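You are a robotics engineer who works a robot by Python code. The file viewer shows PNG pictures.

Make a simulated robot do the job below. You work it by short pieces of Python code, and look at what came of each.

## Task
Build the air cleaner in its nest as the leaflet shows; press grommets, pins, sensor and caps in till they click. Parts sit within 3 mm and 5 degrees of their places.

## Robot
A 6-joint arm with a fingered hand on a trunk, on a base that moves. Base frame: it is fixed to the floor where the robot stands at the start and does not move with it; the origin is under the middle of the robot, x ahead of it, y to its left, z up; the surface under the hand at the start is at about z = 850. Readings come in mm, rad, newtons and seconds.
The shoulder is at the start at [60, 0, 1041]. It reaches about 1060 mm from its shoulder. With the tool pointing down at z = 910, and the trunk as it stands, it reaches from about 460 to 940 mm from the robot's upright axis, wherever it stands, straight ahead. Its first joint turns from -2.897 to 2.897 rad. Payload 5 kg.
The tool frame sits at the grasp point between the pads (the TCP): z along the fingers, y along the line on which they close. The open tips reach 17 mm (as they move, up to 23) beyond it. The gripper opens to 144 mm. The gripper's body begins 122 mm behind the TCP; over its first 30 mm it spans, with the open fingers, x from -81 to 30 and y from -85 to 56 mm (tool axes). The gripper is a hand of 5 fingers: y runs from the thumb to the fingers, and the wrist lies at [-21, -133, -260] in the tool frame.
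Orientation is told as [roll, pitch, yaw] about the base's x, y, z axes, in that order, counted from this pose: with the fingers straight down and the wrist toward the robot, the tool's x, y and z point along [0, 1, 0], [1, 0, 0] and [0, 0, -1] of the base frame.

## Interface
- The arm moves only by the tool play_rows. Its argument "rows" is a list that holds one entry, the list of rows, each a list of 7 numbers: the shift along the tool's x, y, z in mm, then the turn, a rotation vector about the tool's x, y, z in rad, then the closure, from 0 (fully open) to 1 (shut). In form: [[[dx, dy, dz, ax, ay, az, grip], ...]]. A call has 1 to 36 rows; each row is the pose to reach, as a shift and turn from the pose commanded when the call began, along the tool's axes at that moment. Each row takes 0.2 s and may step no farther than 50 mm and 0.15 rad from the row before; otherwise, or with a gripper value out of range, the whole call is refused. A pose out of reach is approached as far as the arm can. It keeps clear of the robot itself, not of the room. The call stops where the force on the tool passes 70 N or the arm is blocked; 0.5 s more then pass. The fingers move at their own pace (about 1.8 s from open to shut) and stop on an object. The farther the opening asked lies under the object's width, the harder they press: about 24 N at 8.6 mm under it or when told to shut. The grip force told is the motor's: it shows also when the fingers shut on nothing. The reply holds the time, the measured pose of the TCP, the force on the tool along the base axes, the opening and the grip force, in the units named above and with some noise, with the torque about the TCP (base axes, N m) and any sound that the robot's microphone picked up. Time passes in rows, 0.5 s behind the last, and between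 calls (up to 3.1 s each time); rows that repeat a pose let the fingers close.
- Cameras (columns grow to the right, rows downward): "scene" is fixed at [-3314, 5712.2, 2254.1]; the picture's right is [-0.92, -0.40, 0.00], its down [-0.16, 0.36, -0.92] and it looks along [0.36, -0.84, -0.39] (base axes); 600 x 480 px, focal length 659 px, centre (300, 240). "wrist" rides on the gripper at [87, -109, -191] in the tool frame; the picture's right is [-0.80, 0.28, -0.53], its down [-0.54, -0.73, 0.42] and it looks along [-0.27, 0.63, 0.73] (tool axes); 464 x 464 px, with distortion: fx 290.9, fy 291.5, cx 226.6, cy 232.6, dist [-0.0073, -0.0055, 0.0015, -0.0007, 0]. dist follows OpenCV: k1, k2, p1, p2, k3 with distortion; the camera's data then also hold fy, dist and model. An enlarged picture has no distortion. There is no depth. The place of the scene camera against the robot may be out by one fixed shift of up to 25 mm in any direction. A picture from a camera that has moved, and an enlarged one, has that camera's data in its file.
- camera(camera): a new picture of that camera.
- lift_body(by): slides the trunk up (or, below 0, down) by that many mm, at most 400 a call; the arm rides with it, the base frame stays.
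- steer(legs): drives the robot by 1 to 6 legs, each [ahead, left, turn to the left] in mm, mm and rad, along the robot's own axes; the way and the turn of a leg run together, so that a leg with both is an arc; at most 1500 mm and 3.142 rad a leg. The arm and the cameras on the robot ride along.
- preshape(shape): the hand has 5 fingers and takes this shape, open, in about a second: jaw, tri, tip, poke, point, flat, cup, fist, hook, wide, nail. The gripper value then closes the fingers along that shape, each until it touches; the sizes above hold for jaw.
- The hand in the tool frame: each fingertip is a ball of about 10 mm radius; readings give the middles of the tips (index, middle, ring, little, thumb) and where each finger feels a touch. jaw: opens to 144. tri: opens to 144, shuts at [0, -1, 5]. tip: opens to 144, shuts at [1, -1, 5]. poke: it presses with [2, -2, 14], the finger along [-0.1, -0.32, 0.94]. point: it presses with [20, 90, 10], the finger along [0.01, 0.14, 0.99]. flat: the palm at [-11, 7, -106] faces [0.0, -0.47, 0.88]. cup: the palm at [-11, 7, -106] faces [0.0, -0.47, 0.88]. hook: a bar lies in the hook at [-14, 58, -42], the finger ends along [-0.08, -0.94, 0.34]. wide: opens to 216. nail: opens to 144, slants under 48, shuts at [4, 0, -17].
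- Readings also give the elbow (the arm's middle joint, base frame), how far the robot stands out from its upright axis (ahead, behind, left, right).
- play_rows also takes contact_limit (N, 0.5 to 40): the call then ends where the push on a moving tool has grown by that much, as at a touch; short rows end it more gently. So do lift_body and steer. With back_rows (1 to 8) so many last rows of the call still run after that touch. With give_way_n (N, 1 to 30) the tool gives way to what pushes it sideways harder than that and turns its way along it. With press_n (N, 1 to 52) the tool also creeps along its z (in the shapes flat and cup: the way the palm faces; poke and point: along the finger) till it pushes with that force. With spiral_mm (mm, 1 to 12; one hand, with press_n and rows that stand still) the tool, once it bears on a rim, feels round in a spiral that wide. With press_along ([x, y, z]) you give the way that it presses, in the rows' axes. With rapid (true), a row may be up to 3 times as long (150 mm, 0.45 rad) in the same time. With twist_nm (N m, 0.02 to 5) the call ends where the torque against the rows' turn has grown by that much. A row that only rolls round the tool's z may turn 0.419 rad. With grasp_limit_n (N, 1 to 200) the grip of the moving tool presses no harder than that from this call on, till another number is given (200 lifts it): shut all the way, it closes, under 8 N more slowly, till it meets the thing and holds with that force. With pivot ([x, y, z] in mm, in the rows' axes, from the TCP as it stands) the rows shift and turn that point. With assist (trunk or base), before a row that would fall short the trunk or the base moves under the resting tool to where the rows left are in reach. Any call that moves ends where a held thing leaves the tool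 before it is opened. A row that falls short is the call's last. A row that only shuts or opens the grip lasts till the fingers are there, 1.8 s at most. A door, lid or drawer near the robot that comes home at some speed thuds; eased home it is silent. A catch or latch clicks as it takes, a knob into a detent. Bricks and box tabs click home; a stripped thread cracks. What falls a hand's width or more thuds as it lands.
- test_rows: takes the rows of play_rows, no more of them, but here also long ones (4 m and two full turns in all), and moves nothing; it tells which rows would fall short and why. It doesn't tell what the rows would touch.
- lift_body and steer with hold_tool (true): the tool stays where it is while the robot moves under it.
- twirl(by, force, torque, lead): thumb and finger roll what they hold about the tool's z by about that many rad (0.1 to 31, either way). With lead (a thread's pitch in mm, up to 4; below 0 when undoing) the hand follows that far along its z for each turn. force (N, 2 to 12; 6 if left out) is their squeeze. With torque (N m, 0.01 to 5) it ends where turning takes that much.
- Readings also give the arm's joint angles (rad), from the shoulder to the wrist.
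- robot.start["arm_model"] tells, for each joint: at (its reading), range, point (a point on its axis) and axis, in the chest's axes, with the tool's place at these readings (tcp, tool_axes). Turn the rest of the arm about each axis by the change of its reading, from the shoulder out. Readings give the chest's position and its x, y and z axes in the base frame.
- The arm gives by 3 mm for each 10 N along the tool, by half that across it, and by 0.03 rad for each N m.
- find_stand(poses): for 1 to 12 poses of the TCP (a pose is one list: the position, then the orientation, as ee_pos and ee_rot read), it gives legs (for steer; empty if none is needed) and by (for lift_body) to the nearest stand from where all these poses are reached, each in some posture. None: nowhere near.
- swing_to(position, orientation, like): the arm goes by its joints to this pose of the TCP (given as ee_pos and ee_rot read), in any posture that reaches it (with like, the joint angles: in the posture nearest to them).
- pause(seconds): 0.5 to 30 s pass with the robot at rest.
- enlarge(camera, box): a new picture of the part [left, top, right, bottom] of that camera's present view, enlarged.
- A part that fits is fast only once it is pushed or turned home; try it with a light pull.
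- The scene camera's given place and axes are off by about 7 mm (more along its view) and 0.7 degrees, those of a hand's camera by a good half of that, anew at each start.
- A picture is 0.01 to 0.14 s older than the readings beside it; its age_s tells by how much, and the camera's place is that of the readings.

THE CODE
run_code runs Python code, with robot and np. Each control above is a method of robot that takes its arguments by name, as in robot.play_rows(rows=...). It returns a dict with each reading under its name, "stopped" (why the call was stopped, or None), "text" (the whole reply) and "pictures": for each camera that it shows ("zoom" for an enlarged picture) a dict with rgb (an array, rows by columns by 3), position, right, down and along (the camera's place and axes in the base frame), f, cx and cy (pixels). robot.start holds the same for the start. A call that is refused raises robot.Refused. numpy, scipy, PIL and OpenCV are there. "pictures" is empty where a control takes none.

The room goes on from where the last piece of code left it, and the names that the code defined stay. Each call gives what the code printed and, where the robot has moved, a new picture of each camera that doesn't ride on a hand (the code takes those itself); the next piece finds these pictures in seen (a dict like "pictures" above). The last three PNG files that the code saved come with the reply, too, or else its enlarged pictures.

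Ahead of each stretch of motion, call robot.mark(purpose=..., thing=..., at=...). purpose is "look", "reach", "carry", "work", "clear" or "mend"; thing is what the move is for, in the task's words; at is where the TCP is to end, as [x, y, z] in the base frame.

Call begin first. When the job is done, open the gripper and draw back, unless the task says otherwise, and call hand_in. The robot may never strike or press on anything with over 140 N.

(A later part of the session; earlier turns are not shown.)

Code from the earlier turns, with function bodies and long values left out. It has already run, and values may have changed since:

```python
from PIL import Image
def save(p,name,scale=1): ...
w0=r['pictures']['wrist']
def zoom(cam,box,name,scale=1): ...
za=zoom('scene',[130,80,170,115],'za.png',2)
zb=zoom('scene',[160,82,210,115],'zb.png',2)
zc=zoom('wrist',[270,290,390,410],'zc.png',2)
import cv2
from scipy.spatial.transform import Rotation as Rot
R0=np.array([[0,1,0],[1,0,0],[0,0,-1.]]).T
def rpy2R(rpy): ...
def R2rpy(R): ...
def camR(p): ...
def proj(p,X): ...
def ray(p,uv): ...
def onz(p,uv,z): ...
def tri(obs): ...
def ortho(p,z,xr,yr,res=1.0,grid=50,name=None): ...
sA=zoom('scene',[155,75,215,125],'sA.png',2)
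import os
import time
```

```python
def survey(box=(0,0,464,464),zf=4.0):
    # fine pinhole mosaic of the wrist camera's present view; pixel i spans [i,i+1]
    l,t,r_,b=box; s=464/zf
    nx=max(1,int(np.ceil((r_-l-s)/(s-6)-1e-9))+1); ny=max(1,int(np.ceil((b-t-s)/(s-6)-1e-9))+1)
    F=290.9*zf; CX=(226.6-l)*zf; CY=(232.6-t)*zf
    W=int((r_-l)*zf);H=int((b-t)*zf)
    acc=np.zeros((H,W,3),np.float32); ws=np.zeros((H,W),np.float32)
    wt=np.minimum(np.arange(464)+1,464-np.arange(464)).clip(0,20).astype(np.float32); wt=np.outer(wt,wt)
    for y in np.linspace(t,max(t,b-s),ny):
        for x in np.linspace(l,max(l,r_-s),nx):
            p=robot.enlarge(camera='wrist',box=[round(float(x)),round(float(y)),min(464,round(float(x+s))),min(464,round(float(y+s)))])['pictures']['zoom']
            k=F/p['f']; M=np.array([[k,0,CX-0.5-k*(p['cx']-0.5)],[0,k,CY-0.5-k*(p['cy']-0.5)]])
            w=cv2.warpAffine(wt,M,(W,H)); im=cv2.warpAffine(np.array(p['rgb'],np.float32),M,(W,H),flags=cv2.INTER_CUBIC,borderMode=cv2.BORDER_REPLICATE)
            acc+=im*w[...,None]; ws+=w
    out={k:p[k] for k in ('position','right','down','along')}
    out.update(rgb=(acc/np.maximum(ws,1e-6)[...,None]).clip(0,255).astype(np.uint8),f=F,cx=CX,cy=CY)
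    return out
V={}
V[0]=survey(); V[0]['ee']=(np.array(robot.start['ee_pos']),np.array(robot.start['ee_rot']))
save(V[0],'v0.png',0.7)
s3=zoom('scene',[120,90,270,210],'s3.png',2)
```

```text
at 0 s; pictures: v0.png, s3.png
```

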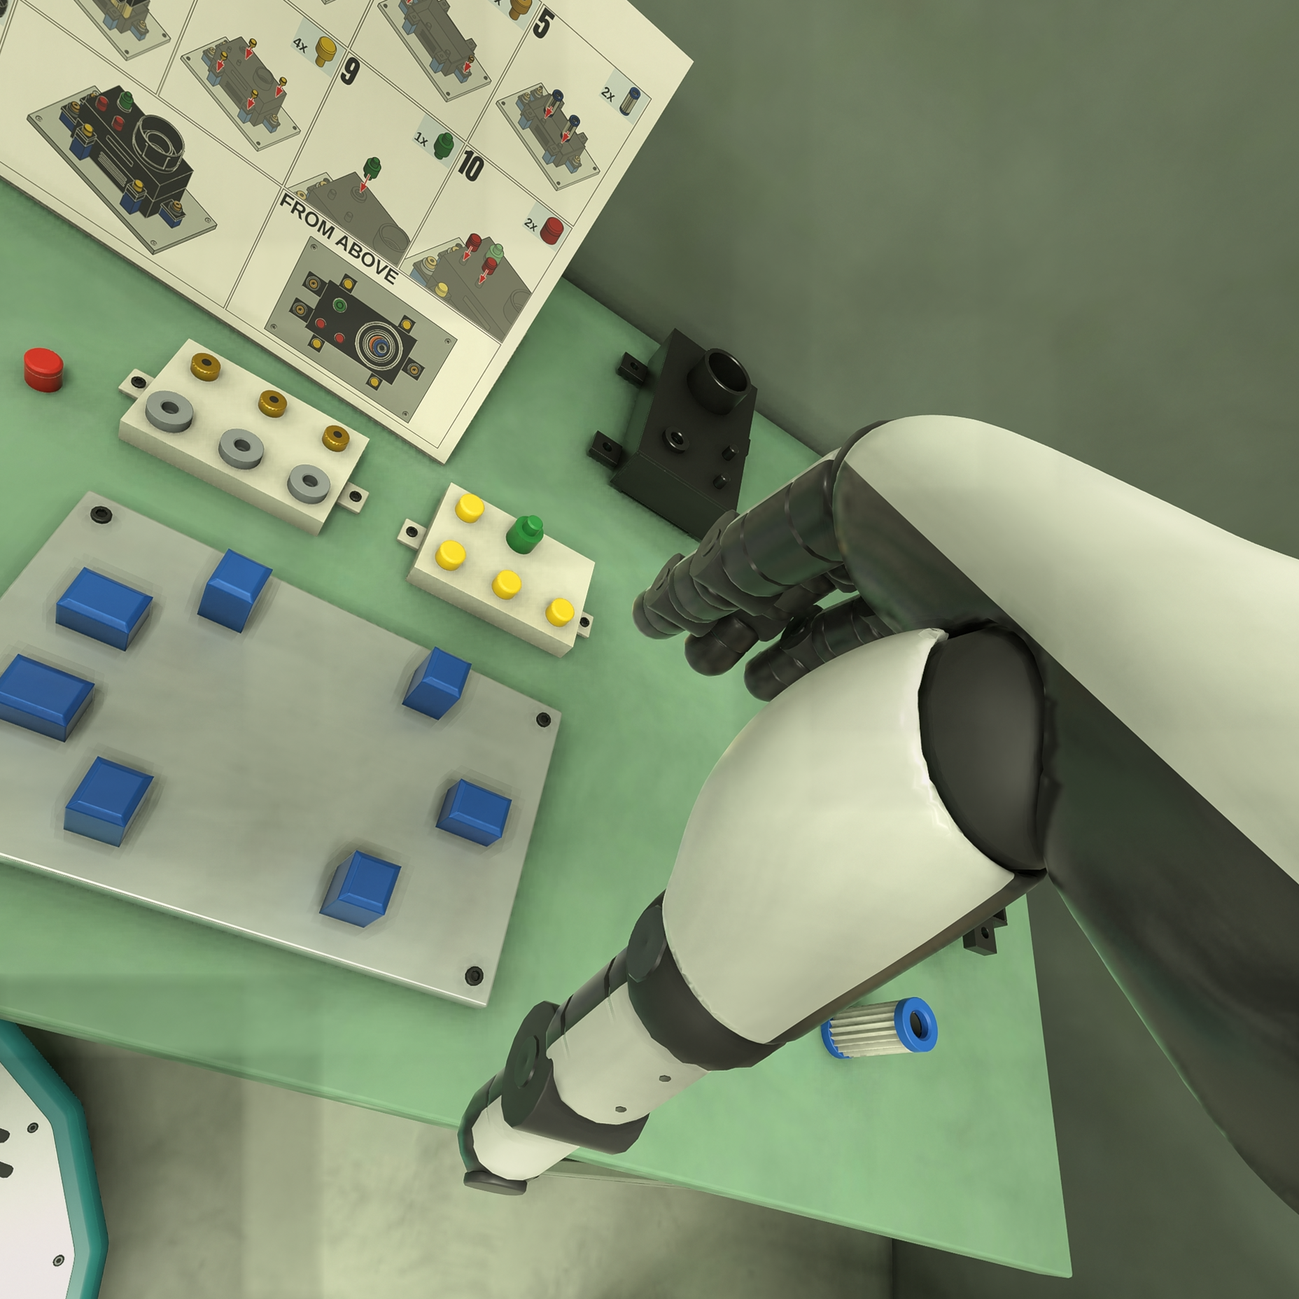

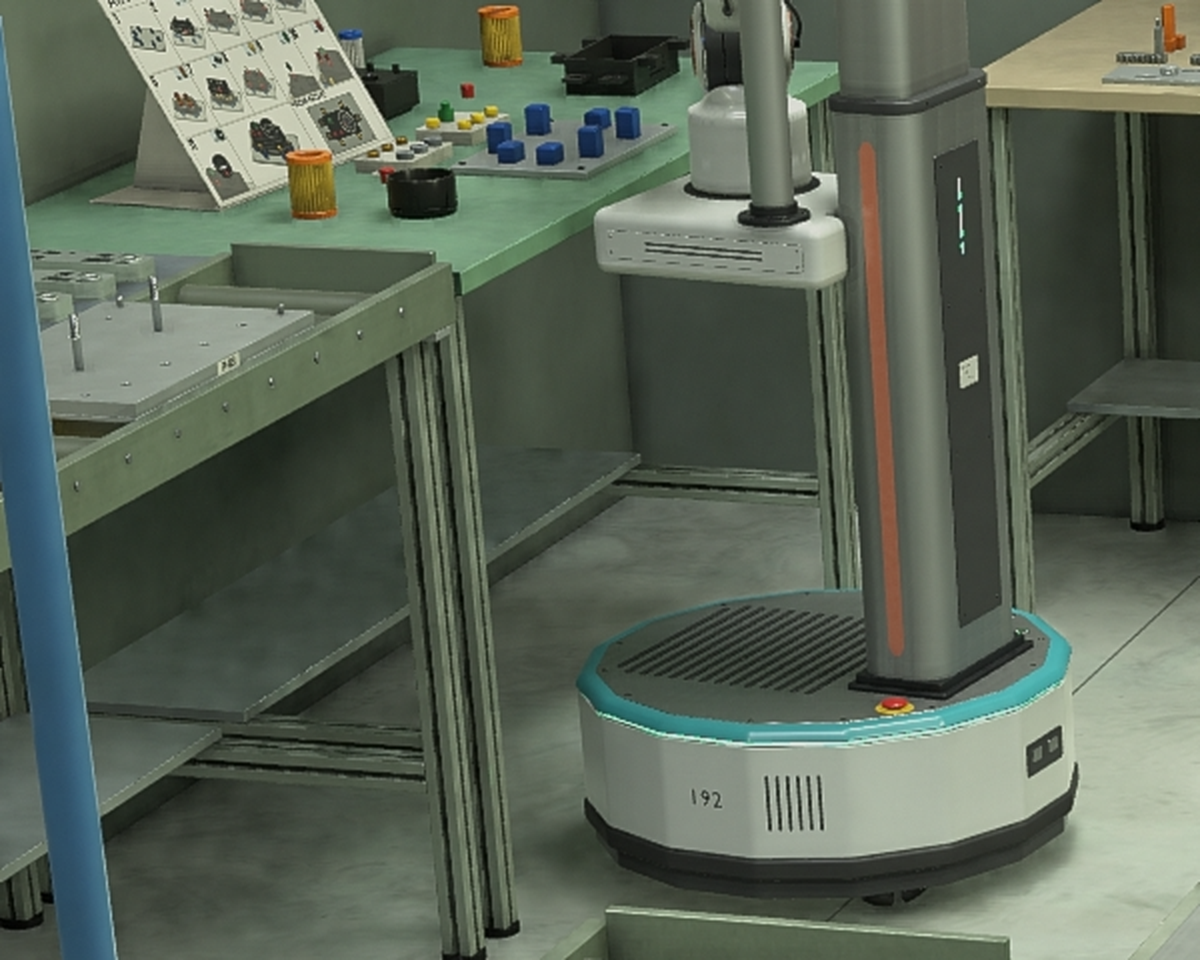

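```python
from scipy.optimize import least_squares
m=[((101,514),(462,680),860),((543,719),(676,577),860),((474,975),(947,587),860),((531,523),(420,533),900),((43,361),(282,694),870),((560,610),(530,549),880)]
def rotcam(p,rv,dt=(0,0,0)):
    q=dict(p); Rm=Rot.from_rotvec(rv).as_matrix()
    for k in ('right','down','along'): q[k]=Rm@np.array(p[k])
    q['position']=np.array(p['position'])+dt
    return q
def res(x):
    q=rotcam(sA,x[:3]); e=[]
    for i,(a,b,z) in enumerate(m):
        X=onz(V[0],np.array(a)/0.7,x[3+i]); e+=list(proj(q,X)[0]-np.array(b)/2); e.append((x[3+i]-z)/(1 if i<3 else 20))
    e+=list(x[:3]/0.012)
    return e
s=least_squares(res,np.r_[0,0,0,[k[2] for k in m]]); print(s.x.round(4),np.round(s.fun,1)); srv=s.x[:3]
sAc=rotcam(sA,srv)
for nm,uv in dict(orangeR=(558,437),redR=(474,517),hous1=(711,516),hous2=(876,517),hous3=(983,463),orangeL=(106,800),ring=(367,790),redL=(282,723),cover1=(283,574),cover2=(358,540),plate1=(761,717),plate2=(979,603)).items():
    print(nm,onz(sAc,np.array(uv)/2,850).round())
for z in (920,925,930,935): print('inner2',onz(sAc,(193/2,365/2),z).round(), 'inner1',onz(V[0],(919/.7,1023/.7),z).round(),'orR',onz(sAc,(549/2,310/2),z).round(),'h',onz(sAc,(707/2,430/2),z-30).round())
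print(onz(V[0],(838/.7,1035/.7),850))
for uv in [(706,430),(868,432),(978,376),(820,372)]: print(onz(sAc,np.array(uv)/2,897).round())
```

```text
[-2.600000e-03 -8.600000e-03 -4.500000e-03  8.588639e+02  8.601516e+02
  8.604666e+02  8.886995e+02  8.608664e+02  8.740055e+02] [ 0.5 -0.9 -1.1 -2.2 -0.6  0.2  0.2  0.6  0.5  0.9  0.6 -0.6  0.1  0.1
 -0.5  0.5  0.3 -0.3 -0.2 -0.7 -0.4]
orangeR [ 836. -643.  850.]
redR [ 750. -420.  850.]
hous1 [ 625. -471.  850.]
hous2 [ 535. -502.  850.]
hous3 [ 560. -664.  850.]
orangeL [518. 289. 850.]
ring [405. 219. 850.]
redL [539.  95. 850.]
cover1 [ 761. -242.  850.]
cover2 [ 775. -339.  850.]
plate1 [309. -10. 850.]
plate2 [ 355. -312.  850.]
inner2 [ 945. -438.  920.] inner1 [ 445. -564.  920.] orR [ 847. -662.  920.] h [ 649. -511.  890.]
inner2 [ 929. -415.  925.] inner1 [ 442. -559.  925.] orR [ 832. -638.  925.] h [ 634. -488.  895.]
inner2 [ 913. -392.  930.] inner1 [ 440. -554.  930.] orR [ 816. -614.  930.] h [ 620. -466.  900.]
inner2 [ 897. -369.  935.] inner1 [ 437. -548.  935.] orR [ 801. -591.  935.] h [ 605. -443.  905.]
[ 442.39472545 -563.00093846  850.        ]
[ 629. -479.  897.]
[ 539. -507.  897.]
[ 569. -679.  897.]
[ 662. -657.  897.]
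at 0 s; pictures: none, as the robot has not moved
```

```python
AM=robot.start['arm_model']
JI=[0,1,3,4,5,6]
qa=np.array(AM['at']); PT=np.array(AM['point']); AX=np.array(AM['axis']); RG=np.array(AM['range'])
TA=np.array(AM['tool_axes']).T; u,s_,vt=np.linalg.svd(TA); TA=u@vt
def fk(q):
    R=np.eye(3); t=np.zeros(3); pts=[]
    for j in JI:
        a=AX[j]/np.linalg.norm(AX[j]); Rj=Rot.from_rotvec(a*(q[j]-qa[j])).as_matrix()
        pts.append(R@PT[j]+t)
        t=t+R@(PT[j]-Rj@PT[j]); R=R@Rj
    return R@np.array(AM['tcp'])+t,R@TA,pts
def Rz(a): return Rot.from_rotvec([0,0,a]).as_matrix()
def ik(p,R,base=(0,0,0),cz=1040.6,q0=None):
    B=Rz(base[2]); pc=B.T@(np.array(p,float)-[base[0],base[1],cz]); Rc=B.T@R
    q0=np.array(qa if q0 is None else q0,float)
    def f(x):
        q=np.zeros(7); q[JI]=x; a,b,_=fk(q)
        return np.r_[(a-pc)/300,Rot.from_matrix(b@Rc.T).as_rotvec()]
    s=least_squares(f,np.clip(q0[JI],RG[JI,0]+1e-4,RG[JI,1]-1e-4),bounds=(RG[JI,0],RG[JI,1]))
    q=np.zeros(7); q[JI]=s.x
    return q,np.linalg.norm(s.fun[:3])*300,np.linalg.norm(s.fun[3:])
def Y(deg): return rpy2R([0,0,np.radians(deg)])
for e in (0.035,0.5,1,2.566):
    q=qa.copy(); q[3]=e; print(e,np.linalg.norm(fk(q)[2][4]-[60,0,0]))
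T=dict(hous=((595,-575,880),12),nest=((432,-145,890),7.5),footN=((390,-40,895),7.5),pinNR=((378,-222,920),7.5),pinNL=((360,-95,920),7.5),trayA=((580,0,880),7.5),in1=((442,-563,910),-30),in2=((942,-433,910),-10),orR=((836,-643,910),-25),orL=((518,289,910),45),cover=((840,-275,880),90),ring=((405,219,880),45))
for base in [(0,0,0),(-60,-100,0),(-50,-250,0.13),(40,-330,0.13)]:
    print(base)
    for k,(p,y) in T.items():
        q,e1,e2=ik(p,Y(y),base); print('  ',k,q.round(2),round(e1),round(e2,2))
s3c=rotcam(s3,srv)
for yy in (150,200,250):
    o,d=ray(s3c,(597/2,215/2)); X=o+d*(yy-o[1])/d[1]; o,d=ray(s3c,(603/2,270/2)); X2=o+d*(yy-o[1])/d[1]; print(X.round(),X2.round())
```

```text
0.035 765.4720849620035
0.5 759.9948835938688
1 708.7885197935885
2.566 297.09313252685064
(0, 0, 0)
   hous [ 0.99  1.11  0.    0.61  0.22  1.46 -1.78] 0 0.0
   nest [ 0.65 -0.19  0.    2.49  0.78  0.64 -1.7 ] 0 0.0
   footN [ 0.37 -0.37  0.    2.57  0.44  0.62 -1.13] 27 0.09
   pinNR [ 0.94 -0.19  0.    2.41  0.61  0.91 -1.89] 0 0.0
   pinNL [ 0.65 -0.45  0.    2.57  0.46  0.85 -1.47] 21 0.07
   trayA [ 0.1   0.07  0.    2.25  0.56  0.27 -0.87] 0 0.0
   in1 [ 1.11  0.48  0.    1.6   0.46  0.69 -1.21] 0 0.0
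   in2 [ 0.52  1.33  0.    0.21 -0.01  0.97 -0.67] 58 0.17
   orR [ 0.75  1.34  0.    0.21 -0.01  0.91 -0.62] 72 0.2
   orL [-0.44  0.09  0.    2.14  0.51  0.41 -0.97] 0 0.0
   cover [ 0.48  1.33  0.    0.21 -0.08  2.03 -2.67] 72 0.23
   ring [-0.39 -0.21  0.    2.54  0.78  0.36 -1.26] 0 0.0
(-60, -100, 0)
   hous [ 0.84  0.9   0.    0.99  0.34  1.18 -1.67] 0 0.0
   nest [ 0.27 -0.16  0.    2.46  0.72  0.38 -1.21] 0 0.0
   footN [-0.08 -0.31  0.    2.57  0.04  0.3  -0.23] 6 0.02
   pinNR [ 0.57 -0.27  0.    2.48  0.64  0.66 -1.49] 0 0.0
   pinNL [ 0.14 -0.43  0.    2.57  0.25  0.52 -0.71] 13 0.04
   trayA [-0.14  0.23  0.    2.05 -0.08  0.25 -0.05] 0 0.0
   in1 [ 0.92  0.34  0.    1.8   0.43  0.52 -0.97] 0 0.0
   in2 [ 0.38  1.34  0.    0.21 -0.09  0.92 -0.49] 64 0.18
   orR [ 0.62  1.34  0.    0.21 -0.11  0.92 -0.46] 62 0.18
   orL [-0.57  0.34  0.    1.81  0.24  0.44 -0.62] 0 0.0
   cover [ 0.35  1.34  0.    0.21  0.02  1.88 -2.49] 79 0.26
   ring [-0.57  0.06  0.    2.26  0.54  0.26 -0.83] 0 0.0
(-50, -250, 0.13)
   hous [ 0.82  0.57  0.    1.54  0.53  0.88 -1.63] 0 0.0
   nest [-0.07 -0.2   0.    2.5  -0.26  0.23  0.2 ] 0 0.0
   footN [-0.45 -0.21  0.    2.5  -0.92  0.42  1.04] 0 0.0
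   pinNR [ 0.21 -0.42  0.    2.57  0.19  0.48 -0.58] 10 0.03
   pinNL [-0.33 -0.41  0.    2.57 -0.61  0.5   0.58] 7 0.02
   trayA [-0.3   0.3   0.    1.95 -0.69  0.37  0.73] 0 0.0
   in1 [ 0.86  0.07  0.    2.17  0.34  0.35 -0.66] 0 0.0
   in2 [ 0.36  1.32  0.    0.21 -0.24  1.02 -0.33] 34 0.1
   orR [ 0.61  1.3   0.    0.21 -0.27  1.1  -0.35] 15 0.05
   orL [-0.65  0.55  0.    1.49 -0.12  0.53 -0.15] 0 0.0
   cover [ 0.33  1.34  0.    0.21  0.05  1.87 -2.34] 55 0.18
   ring [-0.71  0.27  0.    1.99 -0.21  0.27  0.11] 0 0.0
(40, -330, 0.13)
   hous [ 0.81  0.28  0.    1.98  0.7   0.75 -1.76] 0 0.0
   nest [-0.47 -0.31  0.    2.57 -0.82  0.51  0.91] 14 0.05
   footN [-0.86 -0.23  0.    2.52 -1.1   0.71  1.38] 0 0.0
   pinNR [-0.26 -0.56  0.    2.57 -0.45  0.77  0.22] 45 0.14
   pinNL [-0.83 -0.43  0.    2.57 -0.95  0.85  1.09] 15 0.05
   trayA [-0.55  0.22  0.    2.06 -0.98  0.5   1.14] 0 0.0
   in1 [ 0.86 -0.27  0.    2.51  0.34  0.34 -0.66] 0 0.0
   in2 [ 0.28  0.93  0.    0.86 -0.24  0.82 -0.18] 0 0.0
   orR [ 0.57  0.75  0.    1.16 -0.17  0.67 -0.18] 0 0.0
   orL [-0.85  0.56  0.    1.47 -0.39  0.56  0.23] 0 0.0
   cover [ 0.24  1.33  0.    0.21 -0.04  2.04 -2.32] 3 0.01
   ring [-0.96  0.3   0.    1.94  2.64 -0.37 -2.23] 0 0.0
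[197. 150. 845.] [194. 150. 777.]
[165. 200. 858.] [162. 200. 790.]
[134. 250. 870.] [131. 250. 803.]
at 0 s; pictures: none, as the robot has not moved
```

```python
class St: pass
S=St(); S.p=np.array(robot.start['ee_pos'],float); S.R=rpy2R(robot.start['ee_rot']); S.g=0.0; S.r=robot.start; S.log=[]
S.cp=S.p.copy(); S.cR=S.R.copy()
def upd(r,show=True):
    S.r=r; S.p=np.array(r['ee_pos'],float); S.R=rpy2R(r['ee_rot']); S.log.append({k:v for k,v in r.items() if k!='pictures'})
    if show:
        skip=('elbow','stands out','chest axes','trunk travel','shape','robot x','chest position','time_s','ft_torque')
        print(' | '.join(l for l in r['text'].split('\n') if not l.startswith(skip)))
    return r
def sync(): S.cp=S.p.copy(); S.cR=S.R.copy()
def torows(poses,base=None):
    p0,Rr=base if base else (S.cp,S.cR)
    return [[*map(float,(Rr.T@(np.array(p)-p0)).round(3)),*map(float,Rot.from_matrix(Rr.T@R).as_rotvec().round(5)),float(round(g,4))] for p,R,g in poses]
def play(poses,show=True,**kw):
    r=robot.play_rows(rows=[torows(poses)],**kw); upd(r,show); S.g=poses[-1][2]
    if r['stopped'] or any(k in kw for k in ('press_n','give_way_n')) or np.linalg.norm(S.p-poses[-1][0])>8: sync()
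    else: S.cp=np.array(poses[-1][0],float); S.cR=poses[-1][1]
    return r
def path(wps,R=None,g=None,step=42,astep=0.125,blend=40,rot_span=(0,1),g_span=(0,1),ease=True,start=None):
    # smooth path from the commanded pose through waypoints; turning and gripping are spread over the given part of the way
    p0,Ra,g0=start if start else (S.cp,S.cR,S.g)
    R=Ra if R is None else R; g=g0 if g is None else g
    P=[np.array(p0,float)]+[np.array(w,float) for w in wps]; pts=[P[0]]
    for i in range(1,len(P)-1):
        a,b,c=P[i-1],P[i],P[i+1]; la=np.linalg.norm(b-a); lc=np.linalg.norm(c-b); d=min(blend,la*0.5,lc*0.5)
        A=b+(a-b)/max(la,1e-9)*d; C=b+(c-b)/max(lc,1e-9)*d
        pts+=[(1-t)**2*A+2*t*(1-t)*b+t*t*C for t in np.linspace(0,1,12)]
    pts=np.array(pts+[P[-1]]); s=np.r_[0,np.cumsum(np.linalg.norm(np.diff(pts,axis=0),axis=1)+1e-9)]
    rv=Rot.from_matrix(R@Ra.T).as_rotvec(); ang=np.linalg.norm(rv)
    u=np.linspace(0,1,801); fr=np.clip((u-rot_span[0])/(rot_span[1]-rot_span[0]),0,1)
    cost=np.r_[0,np.cumsum(np.maximum(np.diff(u)*s[-1]/step,np.diff(fr)*ang/astep)+1e-12)]
    tot=cost[-1]; n=max(1,int(np.ceil(tot)))
    w=np.ones(n)
    if ease and n>=2: w=np.r_[0.5,np.ones(n-1),0.55,0.2]
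    cs=np.cumsum(w)/w.sum()*tot; out=[]
    for c in cs:
        uu=np.interp(c,cost,u); f=np.interp(uu,u,fr); fg=np.clip((uu-g_span[0])/(g_span[1]-g_span[0]),0,1)
        out.append((np.array([np.interp(uu*s[-1],s,pts[:,k]) for k in range(3)]),Rot.from_rotvec(rv*f).as_matrix()@Ra,g0+(g-g0)*fg))
    return out
def look(key,box=(0,0,464,464),zf=4.0):
    v=survey(box,zf); v['ee']=(S.p.copy(),np.array(S.r['ee_rot'])); v['tips']=S.r.get('fingertips'); V[key]=v; return v
robot.mark(purpose='reach',thing='housing',at=[310,-378,1010])
r=upd(robot.steer(legs=[[-80,-180,0.13]]),False); print(r['text'])
r=upd(robot.lift_body(by=-100),False); print(r['text']); sync()
look(1); save(V[1],'v1.png',0.7)
```

```text
time_s: 1.6
ee_pos: [309.3, -376.6, 1111.6]
ee_rot: [-0.001, 0.0, 0.129]
wrist_force: [0.2, -0.8, -0.4]
ft_torque: [-0.04, 0.01, -0.01]
width: 143.7
gripper_force: 0.1
shape: jaw
fingertips: [[9.7, 81.8, 5.0], [-15.3, 81.5, 5.9], [-39.0, 82.6, 0.5], [-60.6, 80.5, -25.9], [0.2, -83.2, 2.9]]
joint angles: [1.031, -0.417, 0.0, 2.107, 0.211, 1.368, -1.581]
elbow: [-74.2, -94.4, 1379.6]
trunk travel left (down, up): [-450.0, 140.0]
robot x, y, heading: [-68.2, -188.0, 0.13]
stands out: [458.0, 319.0, 319.0, 328.0]
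chest position: [-68.5, -182.7, 1040.7]
chest axes: [[0.9916, 0.1295, -0.0001], [-0.1295, 0.9916, -0.0005], [0.0001, 0.0005, 1.0]]
time_s: 3.5
ee_pos: [309.2, -376.9, 1011.4]
ee_rot: [-0.001, 0.0, 0.129]
wrist_force: [0.4, -0.7, 0.1]
ft_torque: [0.01, 0.03, 0.01]
width: 143.7
gripper_force: 0.0
shape: jaw
fingertips: [[9.7, 81.8, 5.0], [-15.3, 81.5, 5.9], [-39.0, 82.6, 0.5], [-60.6, 80.5, -25.9], [0.2, -83.2, 2.9]]
joint angles: [1.031, -0.417, 0.0, 2.107, 0.211, 1.367, -1.581]
elbow: [-76.2, -95.3, 1283.2]
trunk travel left (down, up): [-350.0, 240.0]
robot x, y, heading: [-68.3, -188.1, 0.13]
stands out: [457.0, 319.0, 319.0, 329.0]
chest position: [-68.9, -184.8, 942.1]
chest axes: [[0.9916, 0.1292, 0.0], [-0.1292, 0.9916, 0.0], [0.0, 0.0, 1.0]]
at 3 s; pictures: scene, v1.png
```

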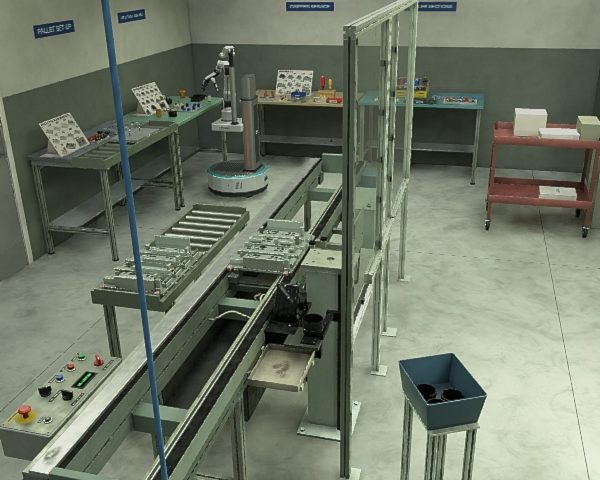

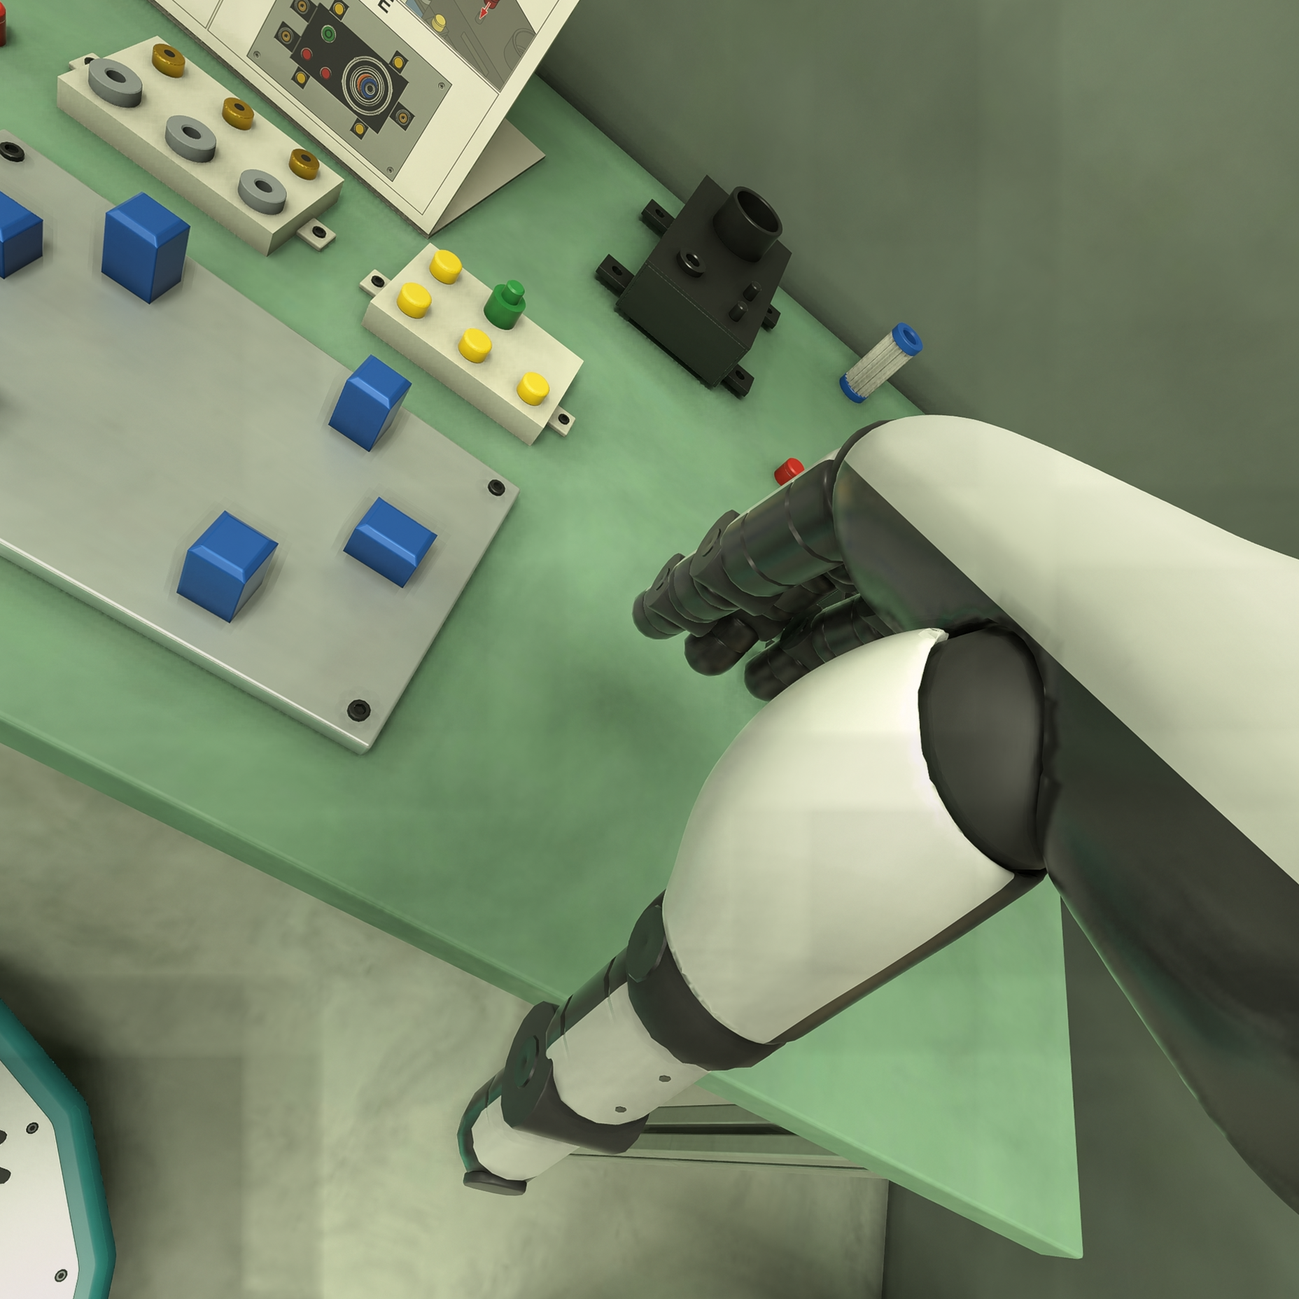

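```python
robot.mark(purpose='reach',thing='housing',at=[592,-560,985])
ps=path([(520,-515,1010),(592,-560,985)],R=Y(11))
print(robot.test_rows(rows=[torows(ps)])['text'])
r=play(ps); print(S.cp,S.p-S.cp)
look(2); save(V[2],'v2.png',0.7)
```

```text
every row is in reach
fingertips at the last pose, as now bent (base frame): [[670.0, -536.0, 979.0], [676.0, -560.0, 978.0], [681.0, -583.0, 984.0], [682.0, -605.0, 1010.0], [511.0, -576.0, 981.0]]
ee_pos: [592.0, -561.9, 984.6] | ee_rot: [0.004, 0.003, 0.189] | wrist_force: [0.4, -0.5, -0.3] | width: 143.7 | gripper_force: 0.1 | fingertips: [[9.7, 81.8, 5.0], [-15.3, 81.5, 5.9], [-39.0, 82.6, 0.5], [-60.6, 80.5, -25.9], [0.2, -83.2, 2.9]] | joint angles: [0.866, 0.588, 0.0, 1.0, 0.143, 1.407, -1.436] | joints allow a turn about the tool's z of: [2.269, -0.349]
[ 592. -560.  985.] [ 0.  -1.9 -0.4]
at 7 s; pictures: scene, v2.png
```

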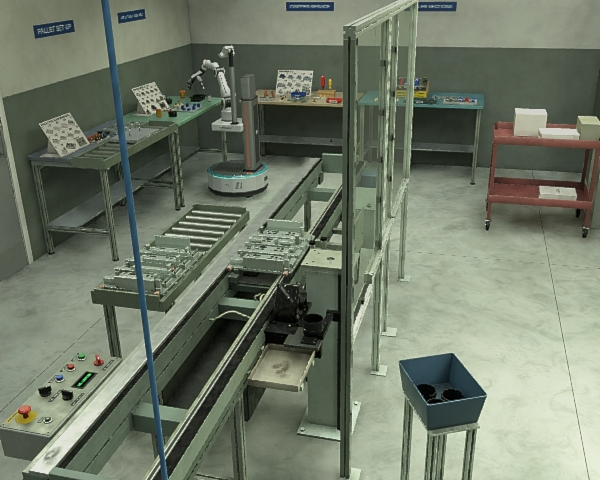

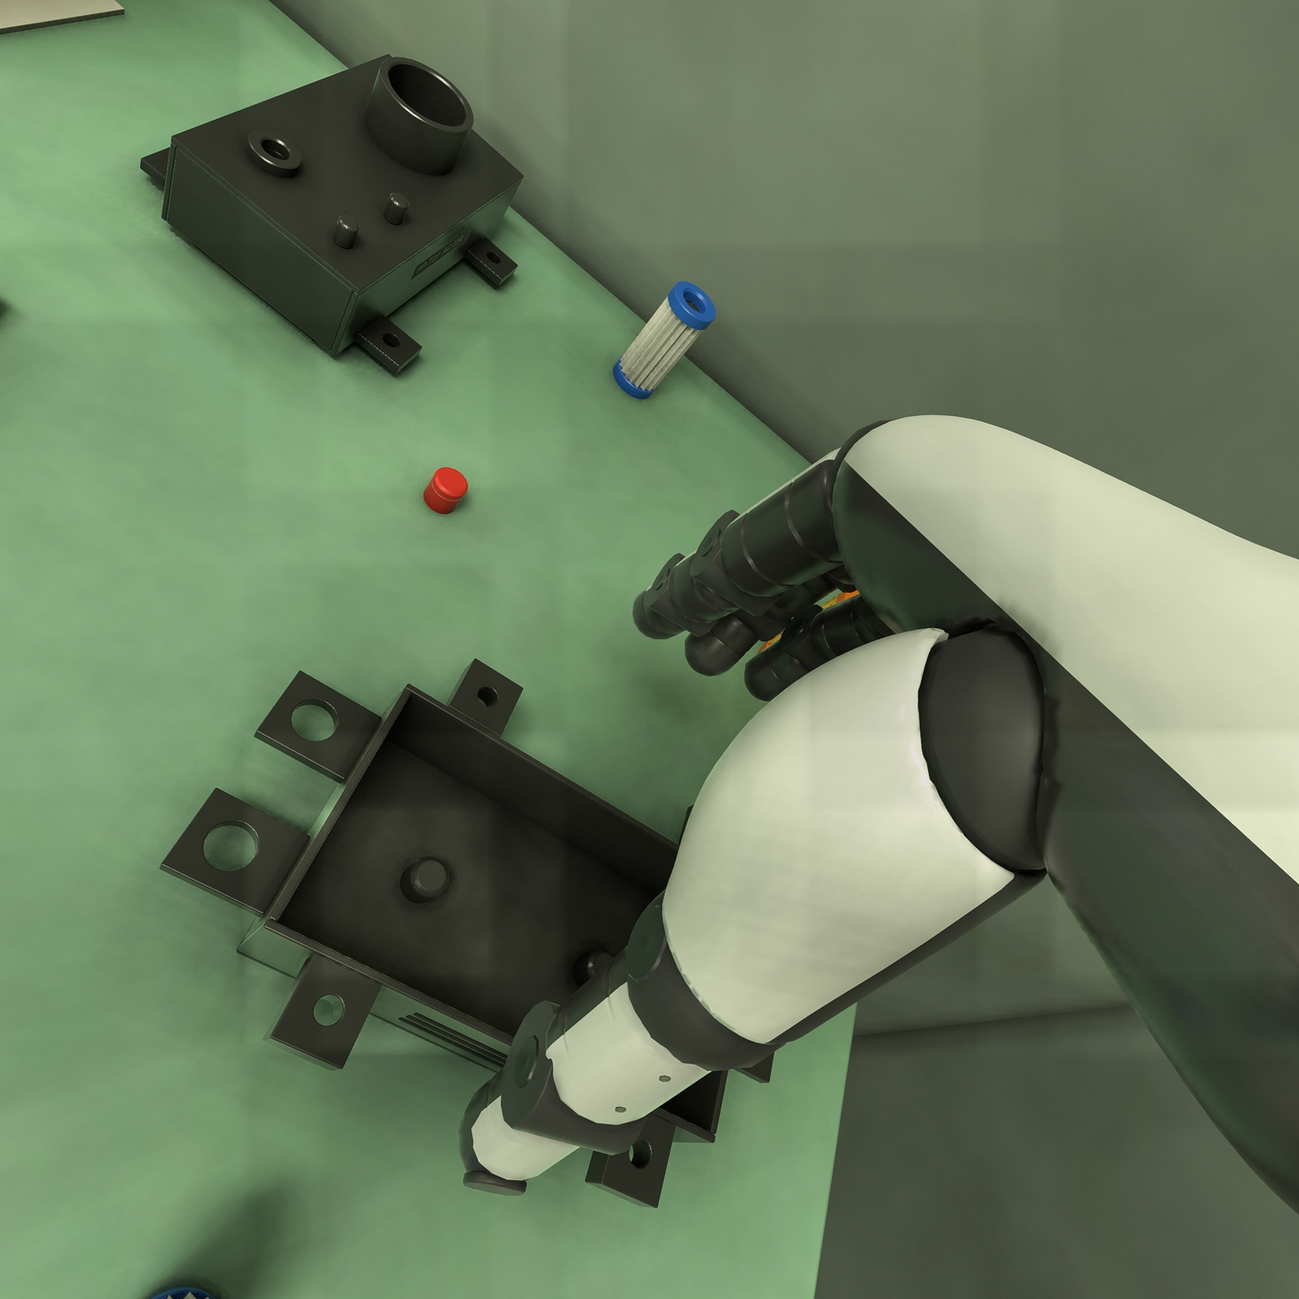

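```python
from scipy.ndimage import map_coordinates, gaussian_filter
for k in V:
    p,rp=V[k]['ee']; Rt=rpy2R(rp); print((Rt.T@(V[k]['position']-p)).round(2),(Rt.T@camR(V[k])).round(4).ravel())
def gimg(v):
    if 'G' not in v: v['G']=gaussian_filter(np.sqrt(np.array(v['rgb'],np.float32)+4)*16,(1.0,1.0,0))
    return v['G']
def edge_search(v,uv,nrm,w,pol=0,prior=0.0):
    G=gimg(v); ts=np.arange(-w-1,w+1.01,0.25)
    X=uv[:,None,:]+nrm[:,None,:]*ts[None,:,None]-0.5
    I=np.stack([map_coordinates(G[...,c],[X[...,1],X[...,0]],order=1,mode='nearest') for c in range(3)],-1)
    D=(I[:,4:]-I[:,:-4]); tt=ts[2:-2]
    mag=np.linalg.norm(D,axis=-1)
    if pol: mag=mag*(np.sign(D.sum(-1))==pol)
    mg=gaussian_filter(mag,(0,2)); j=(mg*np.exp(-prior*(tt/w)**2)).argmax(1); i=np.arange(len(j))
    ok=(j>0)&(j<len(tt)-1)&(uv[:,0]>2)&(uv[:,1]>2)&(uv[:,0]<G.shape[1]-2)&(uv[:,1]<G.shape[0]-2)
    return uv+nrm*tt[j][:,None],mg[i,j]*ok
def circ(c,r,th): return np.c_[c[0]+r*np.cos(th),c[1]+r*np.sin(th),np.full(len(th),c[2])]
def backz(v,uv,z):
    d=np.c_[(uv[:,0]-v['cx'])/v['f'],(uv[:,1]-v['cy'])/v['f'],np.ones(len(uv))]@camR(v).T
    o=np.array(v['position']); return o+d*((z-o[2])/d[:,2])[:,None]
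def fitcirc(v,c,r,ws=(7,4,2.5),pol=0,arc=(0,360),fixr=False,n=72):
    # horizontal circle at height c[2]; arc in degrees, counted from the side that faces the camera
    c=np.array(c,float); o=np.array(v['position']); a0=np.arctan2(o[1]-c[1],o[0]-c[0])
    th=a0+np.radians(np.linspace(arc[0],arc[1],n,endpoint=False))
    for w in ws:
        uv=proj(v,circ(c,r,th)); tg=proj(v,circ(c,r,th+0.01))-uv; nr=np.c_[tg[:,1],-tg[:,0]]; nr/=np.linalg.norm(nr,axis=1)[:,None]
        nr*=np.sign(((uv-proj(v,c))*nr).sum(1))[:,None]
        e,m=edge_search(v,uv,nr,w,pol,0.5); ok=m>0.25*np.median(m[m>0]); P=backz(v,e[ok],c[2])
        f=lambda x:np.hypot(P[:,0]-x[0],P[:,1]-x[1])-(r if fixr else x[2])
        s=least_squares(f,[c[0],c[1],r],loss='cauchy',f_scale=0.15); c[:2]=s.x[:2]; r=r if fixr else s.x[2]
    return c,r,float(np.median(np.abs(s.fun)))
def crop(v,uv,half=60,size=300,curves=(),gamma=1.0,label='',pts=()):
    k=size/(2*half); M=np.array([[k,0,size/2-0.5-k*(uv[0]-0.5)],[0,k,size/2-0.5-k*(uv[1]-0.5)]])
    im=cv2.warpAffine(np.array(v['rgb']).astype(np.uint8),M,(size,size),flags=cv2.INTER_CUBIC)
    if gamma!=1: im=(255*(im/255.)**gamma).astype(np.uint8)
    for C in curves:
        for q in (proj(v,C)-uv)*k+size/2-0.5: cv2.circle(im,(int(q[0]*16),int(q[1]*16)),14,(255,0,255),-1,cv2.LINE_AA,4)
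    for q in pts:
        q=(np.array(q)-uv)*k+size/2-0.5; cv2.drawMarker(im,(int(round(q[0])),int(round(q[1]))),(0,255,255),cv2.MARKER_CROSS,9,1)
    if label: cv2.putText(im,str(label),(3,14),0,0.5,(255,255,255),1,cv2.LINE_AA)
    return im
def sheet(ims,name,cols=4):
    ims=list(ims)
    while len(ims)%cols: ims.append(np.zeros_like(ims[0]))
    Image.fromarray(np.vstack([np.hstack(ims[i:i+cols]) for i in range(0,len(ims),cols)])).save(name)
TH=np.linspace(0,2*np.pi,24,endpoint=False)
picks={0:dict(bFL=(101,514),bFR=(543,719),bNR=(474,975),aL=(138,382),aR=(355,496),eL=(412,532),eR=(584,622),g1=(170,408),g2=(242,445),g3=(309,481),s1=(206,362),s2=(273,400),s3=(337,435),p1=(469,505),p2=(450,552),p3=(506,582),p4=(560,610),sen=(532,522),boss=(676,438),spig=(727,371)),
1:dict(bFL=(11,151),bFR=(496,487),bNR=(359,709),aR=(319,232),eL=(377,281),eR=(564,419),g1=(116,76),g2=(192,132),g3=(263,186),s1=(169,53),s2=(239,107),s3=(305,158),p1=(446,262),p2=(414,296),p3=(476,341),p4=(534,385),sen=(516,287),boss=(692,259),spig=(757,210),lugNR=(741,377),in2=(908,336)),
2:dict(boss=(275,150),spig=(427,96),lugNR=(391,340),in2=(694,302))}
names=sorted({n for k in picks for n in picks[k]})
for n in names:
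    ob=[(V[k],np.array(picks[k][n])/0.7) for k in picks if n in picks[k]]
    if len(ob)>1: X,e=tri(ob); print(n,X.round(1),e)
```

```text
[  88.08 -109.89 -192.01] [-0.7946 -0.5438 -0.2699  0.2837 -0.7258  0.6267 -0.5367  0.4214  0.731 ]
[  86.49 -108.55 -190.49] [-0.7976 -0.541  -0.2666  0.284  -0.7269  0.6253 -0.5321  0.423   0.7334]
[  88.11 -107.47 -191.53] [-0.797  -0.5407 -0.2692  0.2825 -0.7276  0.6252 -0.5339  0.4222  0.7326]
aR [603.3 -93.4 847.9] [0.61, 0.61]
bFL [487.5  -1.  858. ] [0.54, 0.54]
bFR [ 527.  -272.4  857.9] [0.87, 0.87]
bNR [ 363.9 -296.   860.9] [0.68, 0.68]
boss [ 804.4 -265.2  898.7] [0.82, 0.86, 0.28]
eL [ 603.2 -136.3  849.5] [0.94, 0.94]
eR [ 624.5 -272.9  848.2] [0.73, 0.73]
g1 [563.9  12.6 869.9] [0.34, 0.34]
g2 [570.4 -28.6 869.7] [0.36, 0.36]
g3 [576.1 -70.  869.2] [0.38, 0.38]
in2 [ 968.6 -450.5  908.3] [0.06, 0.06]
lugNR [ 808.4 -351.9  854. ] [0.76, 0.76]
p1 [ 635.4 -157.5  870.1] [0.45, 0.45]
p2 [ 591.2 -164.   869.6] [0.67, 0.67]
p3 [ 596.5 -205.9  870.5] [0.26, 0.26]
p4 [ 602.6 -247.8  870.3] [0.63, 0.63]
s1 [609.4  20.  868.5] [0.48, 0.48]
s2 [614.8 -22.  868.7] [0.31, 0.31]
s3 [620.5 -63.8 868.9] [0.61, 0.61]
sen [ 643.1 -199.5  885.3] [0.23, 0.23]
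spig [ 900.1 -276.8  919.7] [1.05, 0.94, 0.43]
at 7 s; pictures: none, as the robot has not moved
```

```python
X0={}
for n in names:
    ob=[(V[k],np.array(picks[k][n])/0.7) for k in picks if n in picks[k]]
    X0[n]=tri(ob)[0] if len(ob)>1 else onz(*ob[0],848)
rad=dict(b=2.2,a=1.6,e=1.6,g=4.0,s=3.0,p=7.5,sen=4.5,boss=5,spig=21,lug=4,in2=8)
def getr(n): return rad.get(n,rad.get(n[:3],rad.get(n[0])))
OBS={}; ims=[]
for k in picks:
    for n in picks[k]:
        c=onz(V[k],np.array(picks[k][n])/0.7,X0[n][2])
        c2,r2,e=fitcirc(V[k],c,getr(n),ws=(4,3,2))
        OBS[k,n]=proj(V[k],c2)[0]
        ims.append(crop(V[k],OBS[k,n],half=36 if n!='spig' else 80,size=170,curves=[circ(c2,r2,TH)],gamma=0.7,label='%d %s %.1f'%(k,n,r2)))
sheet(ims,'c.png',8)
```

```text
at 7 s; pictures: c.png
```

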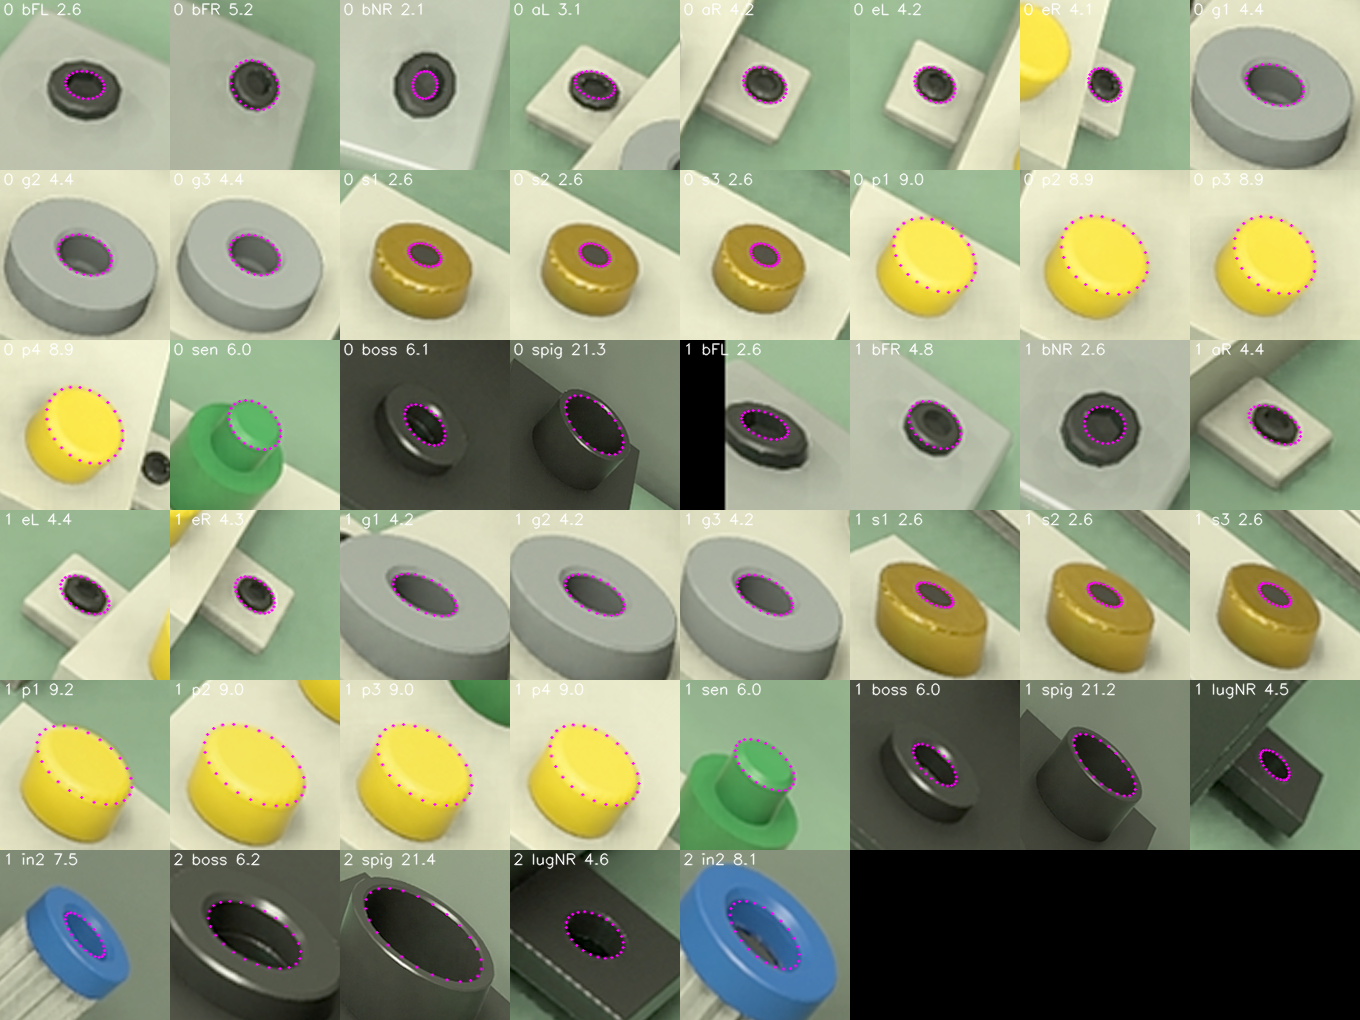

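```python
for k,n in list(OBS):
    if n[0]=='b' and n!='boss':
        c=onz(V[k],np.array(picks[k][n])/0.7,X0[n][2]); c2,r2,e=fitcirc(V[k],c,2.6,ws=(3,2),pol=1,fixr=True); OBS[k,n]=proj(V[k],c2)[0]
    if n in('aL','aR','eL','eR','in2'): del OBS[k,n]
for v in V.values(): v.setdefault('raw',(np.array(v['position']),camR(v)))
def nominal():
    ts=[];Rs=[]
    for v in V.values():
        p,rp=v['ee']; Rt=rpy2R(rp); ts.append(Rt.T@(v['raw'][0]-p)); Rs.append(Rt.T@v['raw'][1])
    return np.mean(ts,0),Rot.from_matrix(Rs).mean().as_matrix()
MT={'t':np.zeros(3),'r':np.zeros(3)}
def setcam(v,pos,Rc): v['position']=pos; v['right'],v['down'],v['along']=Rc.T
def toolpose(v,nom):
    tn,Rn=nom; p,rp=v['ee']; Ra=rpy2R(rp); Rb=v['raw'][1]@Rn.T; pb=v['raw'][0]-Rb@tn
    return (p+pb)/2,Rot.from_matrix([Ra,Rb]).mean().as_matrix()
def applycal(v,d=np.zeros(6),nom=None):
    nom=nom or NOM; p,Rt=toolpose(v,nom); p=p+d[:3]; Rt=Rot.from_rotvec(d[3:]).as_matrix()@Rt
    v['tool']=(p,Rt); setcam(v,p+Rt@(nom[0]+MT['t']),Rt@Rot.from_rotvec(MT['r']).as_matrix()@nom[1])
SAMEZ=[['g1','g2','g3'],['s1','s2','s3'],['p1','p2','p3','p4'],['bFL','bFR','bNR','bNL']]
PX={}; ZFIX={}
def BA(verbose=True,sp=0.35,sr=0.001,spx=0.5):
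    global NOM
    NOM=nominal(); cnt={}
    for k,n in OBS: cnt[n]=cnt.get(n,0)+1
    ns=[n for n in cnt if cnt[n]>1]; ob=[(k,n) for k,n in OBS if n in ns]; ks=[k for k in V if any(k==o[0] for o in ob)]
    for k in V: applycal(V[k])
    P0=np.array([tri([(V[k],OBS[k,m]) for k,m in ob if m==n])[0] for n in ns])
    tp=[toolpose(V[k],NOM) for k in ks]; ki=np.array([ks.index(k) for k,n in ob]); ni=np.array([ns.index(n) for k,n in ob])
    U=np.array([(OBS[k,n]-[V[k]['cx'],V[k]['cy']])/V[k]['f'] for k,n in ob]); TP=np.array([t[0] for t in tp]); TR=np.array([t[1] for t in tp])
    def f(x):
        d=x[6:6+6*len(ks)].reshape(-1,6); P=x[6+6*len(ks):].reshape(-1,3)
        Rt=Rot.from_rotvec(d[:,3:]).as_matrix()@TR; pos=TP+d[:,:3]+Rt@(NOM[0]+x[:3]); Rc=Rt@(Rot.from_rotvec(x[3:6]).as_matrix()@NOM[1])
        c=np.einsum('nij,ni->nj',Rc[ki],P[ni]-pos[ki]); e=(c[:,:2]/c[:,2:]-U)*1163.6/spx
        f.e=e*spx; e=e/np.sqrt(np.sqrt(1+(e**2).sum(1,keepdims=True)/4))
        ex=[]
        for g in SAMEZ:
            z=[P[ns.index(n),2] for n in g if n in ns]
            if len(z)>1: ex+=list((z-np.mean(z))/0.15)
        for n,(z,sg) in ZFIX.items():
            if n in ns: ex.append((P[ns.index(n),2]-z)/sg)
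        return np.r_[e.ravel(),x[:3]/2.5,x[3:6]/0.005,(d[:,:3]/sp).ravel(),(d[:,3:]/sr).ravel(),ex]
    x0=np.r_[MT['t'],MT['r'],np.zeros(6*len(ks)),P0.ravel()]
    sc=np.r_[[1]*3,[.003]*3,np.tile([1,1,1,.003,.003,.003],len(ks)),np.ones(P0.size)]
    s=least_squares(f,x0,x_scale=sc); x=s.x; f(x); MT['t'],MT['r']=x[:3],x[3:6]
    d=x[6:6+6*len(ks)].reshape(-1,6); P=x[6+6*len(ks):].reshape(-1,3)
    for k in V: applycal(V[k],d[ks.index(k)] if k in ks else np.zeros(6))
    for n,p in zip(ns,P): PX[n]=p
    sd=np.sqrt(np.diag(np.linalg.inv(s.jac.T@s.jac)))
    print('mount',x[:3].round(2),x[3:6].round(4),'sd',sd[:3].round(2),sd[3:6].round(4),'rms px',np.sqrt((f.e**2).mean()).round(2))
    if verbose:
        for k,dd in zip(ks,d): print(' view',k,dd[:3].round(2),dd[3:].round(4))
        for n in ns: print(' ',n,PX[n].round(2),cnt[n])
    print(' bad',[(o,e.round(1).tolist()) for o,e in zip(ob,f.e) if np.linalg.norm(e)>1.5])
BA()
for z in (893,): 
    im=ortho(V[2],z,(490,690),(-700,-440),0.2,20); Image.fromarray((255*(im/255.)**0.6).astype(np.uint8)).save('o.png')
```

```text
mount [-0.16 -0.85  0.02] [-0.0038  0.0013  0.0059] sd [2.32 2.36 2.5 ] [0.0027 0.0018 0.0026] rms px 0.14
 view 0 [-0.03  0.16 -0.09] [ 0.0005 -0.0001 -0.0004]
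 view 1 [ 0.04 -0.22  0.12] [-0.0004 -0.0003  0.    ]
 view 2 [-0.01  0.06 -0.03] [-0.0001  0.0001  0.0001]
  bFL [489.87  -2.37 860.71] 2
  bFR [ 526.58 -274.18  860.66] 2
  bNR [ 364.76 -297.03  860.72] 2
  g1 [566.89  11.35 870.92] 2
  g2 [572.62 -30.39 870.91] 2
  g3 [578.31 -72.14 870.92] 2
  s1 [611.82  17.71 870.55] 2
  s2 [617.51 -24.09 870.55] 2
  s3 [623.21 -65.85 870.56] 2
  p1 [ 636.09 -161.16  874.22] 2
  p2 [ 591.54 -167.33  874.22] 2
  p3 [ 597.25 -209.09  874.21] 2
  p4 [ 602.94 -250.75  874.22] 2
  sen [ 642.01 -202.94  889.25] 2
  boss [ 802.78 -269.18  902.29] 3
  spig [ 896.79 -281.74  924.13] 3
  lugNR [ 807.14 -354.37  857.72] 2
 bad []
at 7 s; pictures: o.png
```

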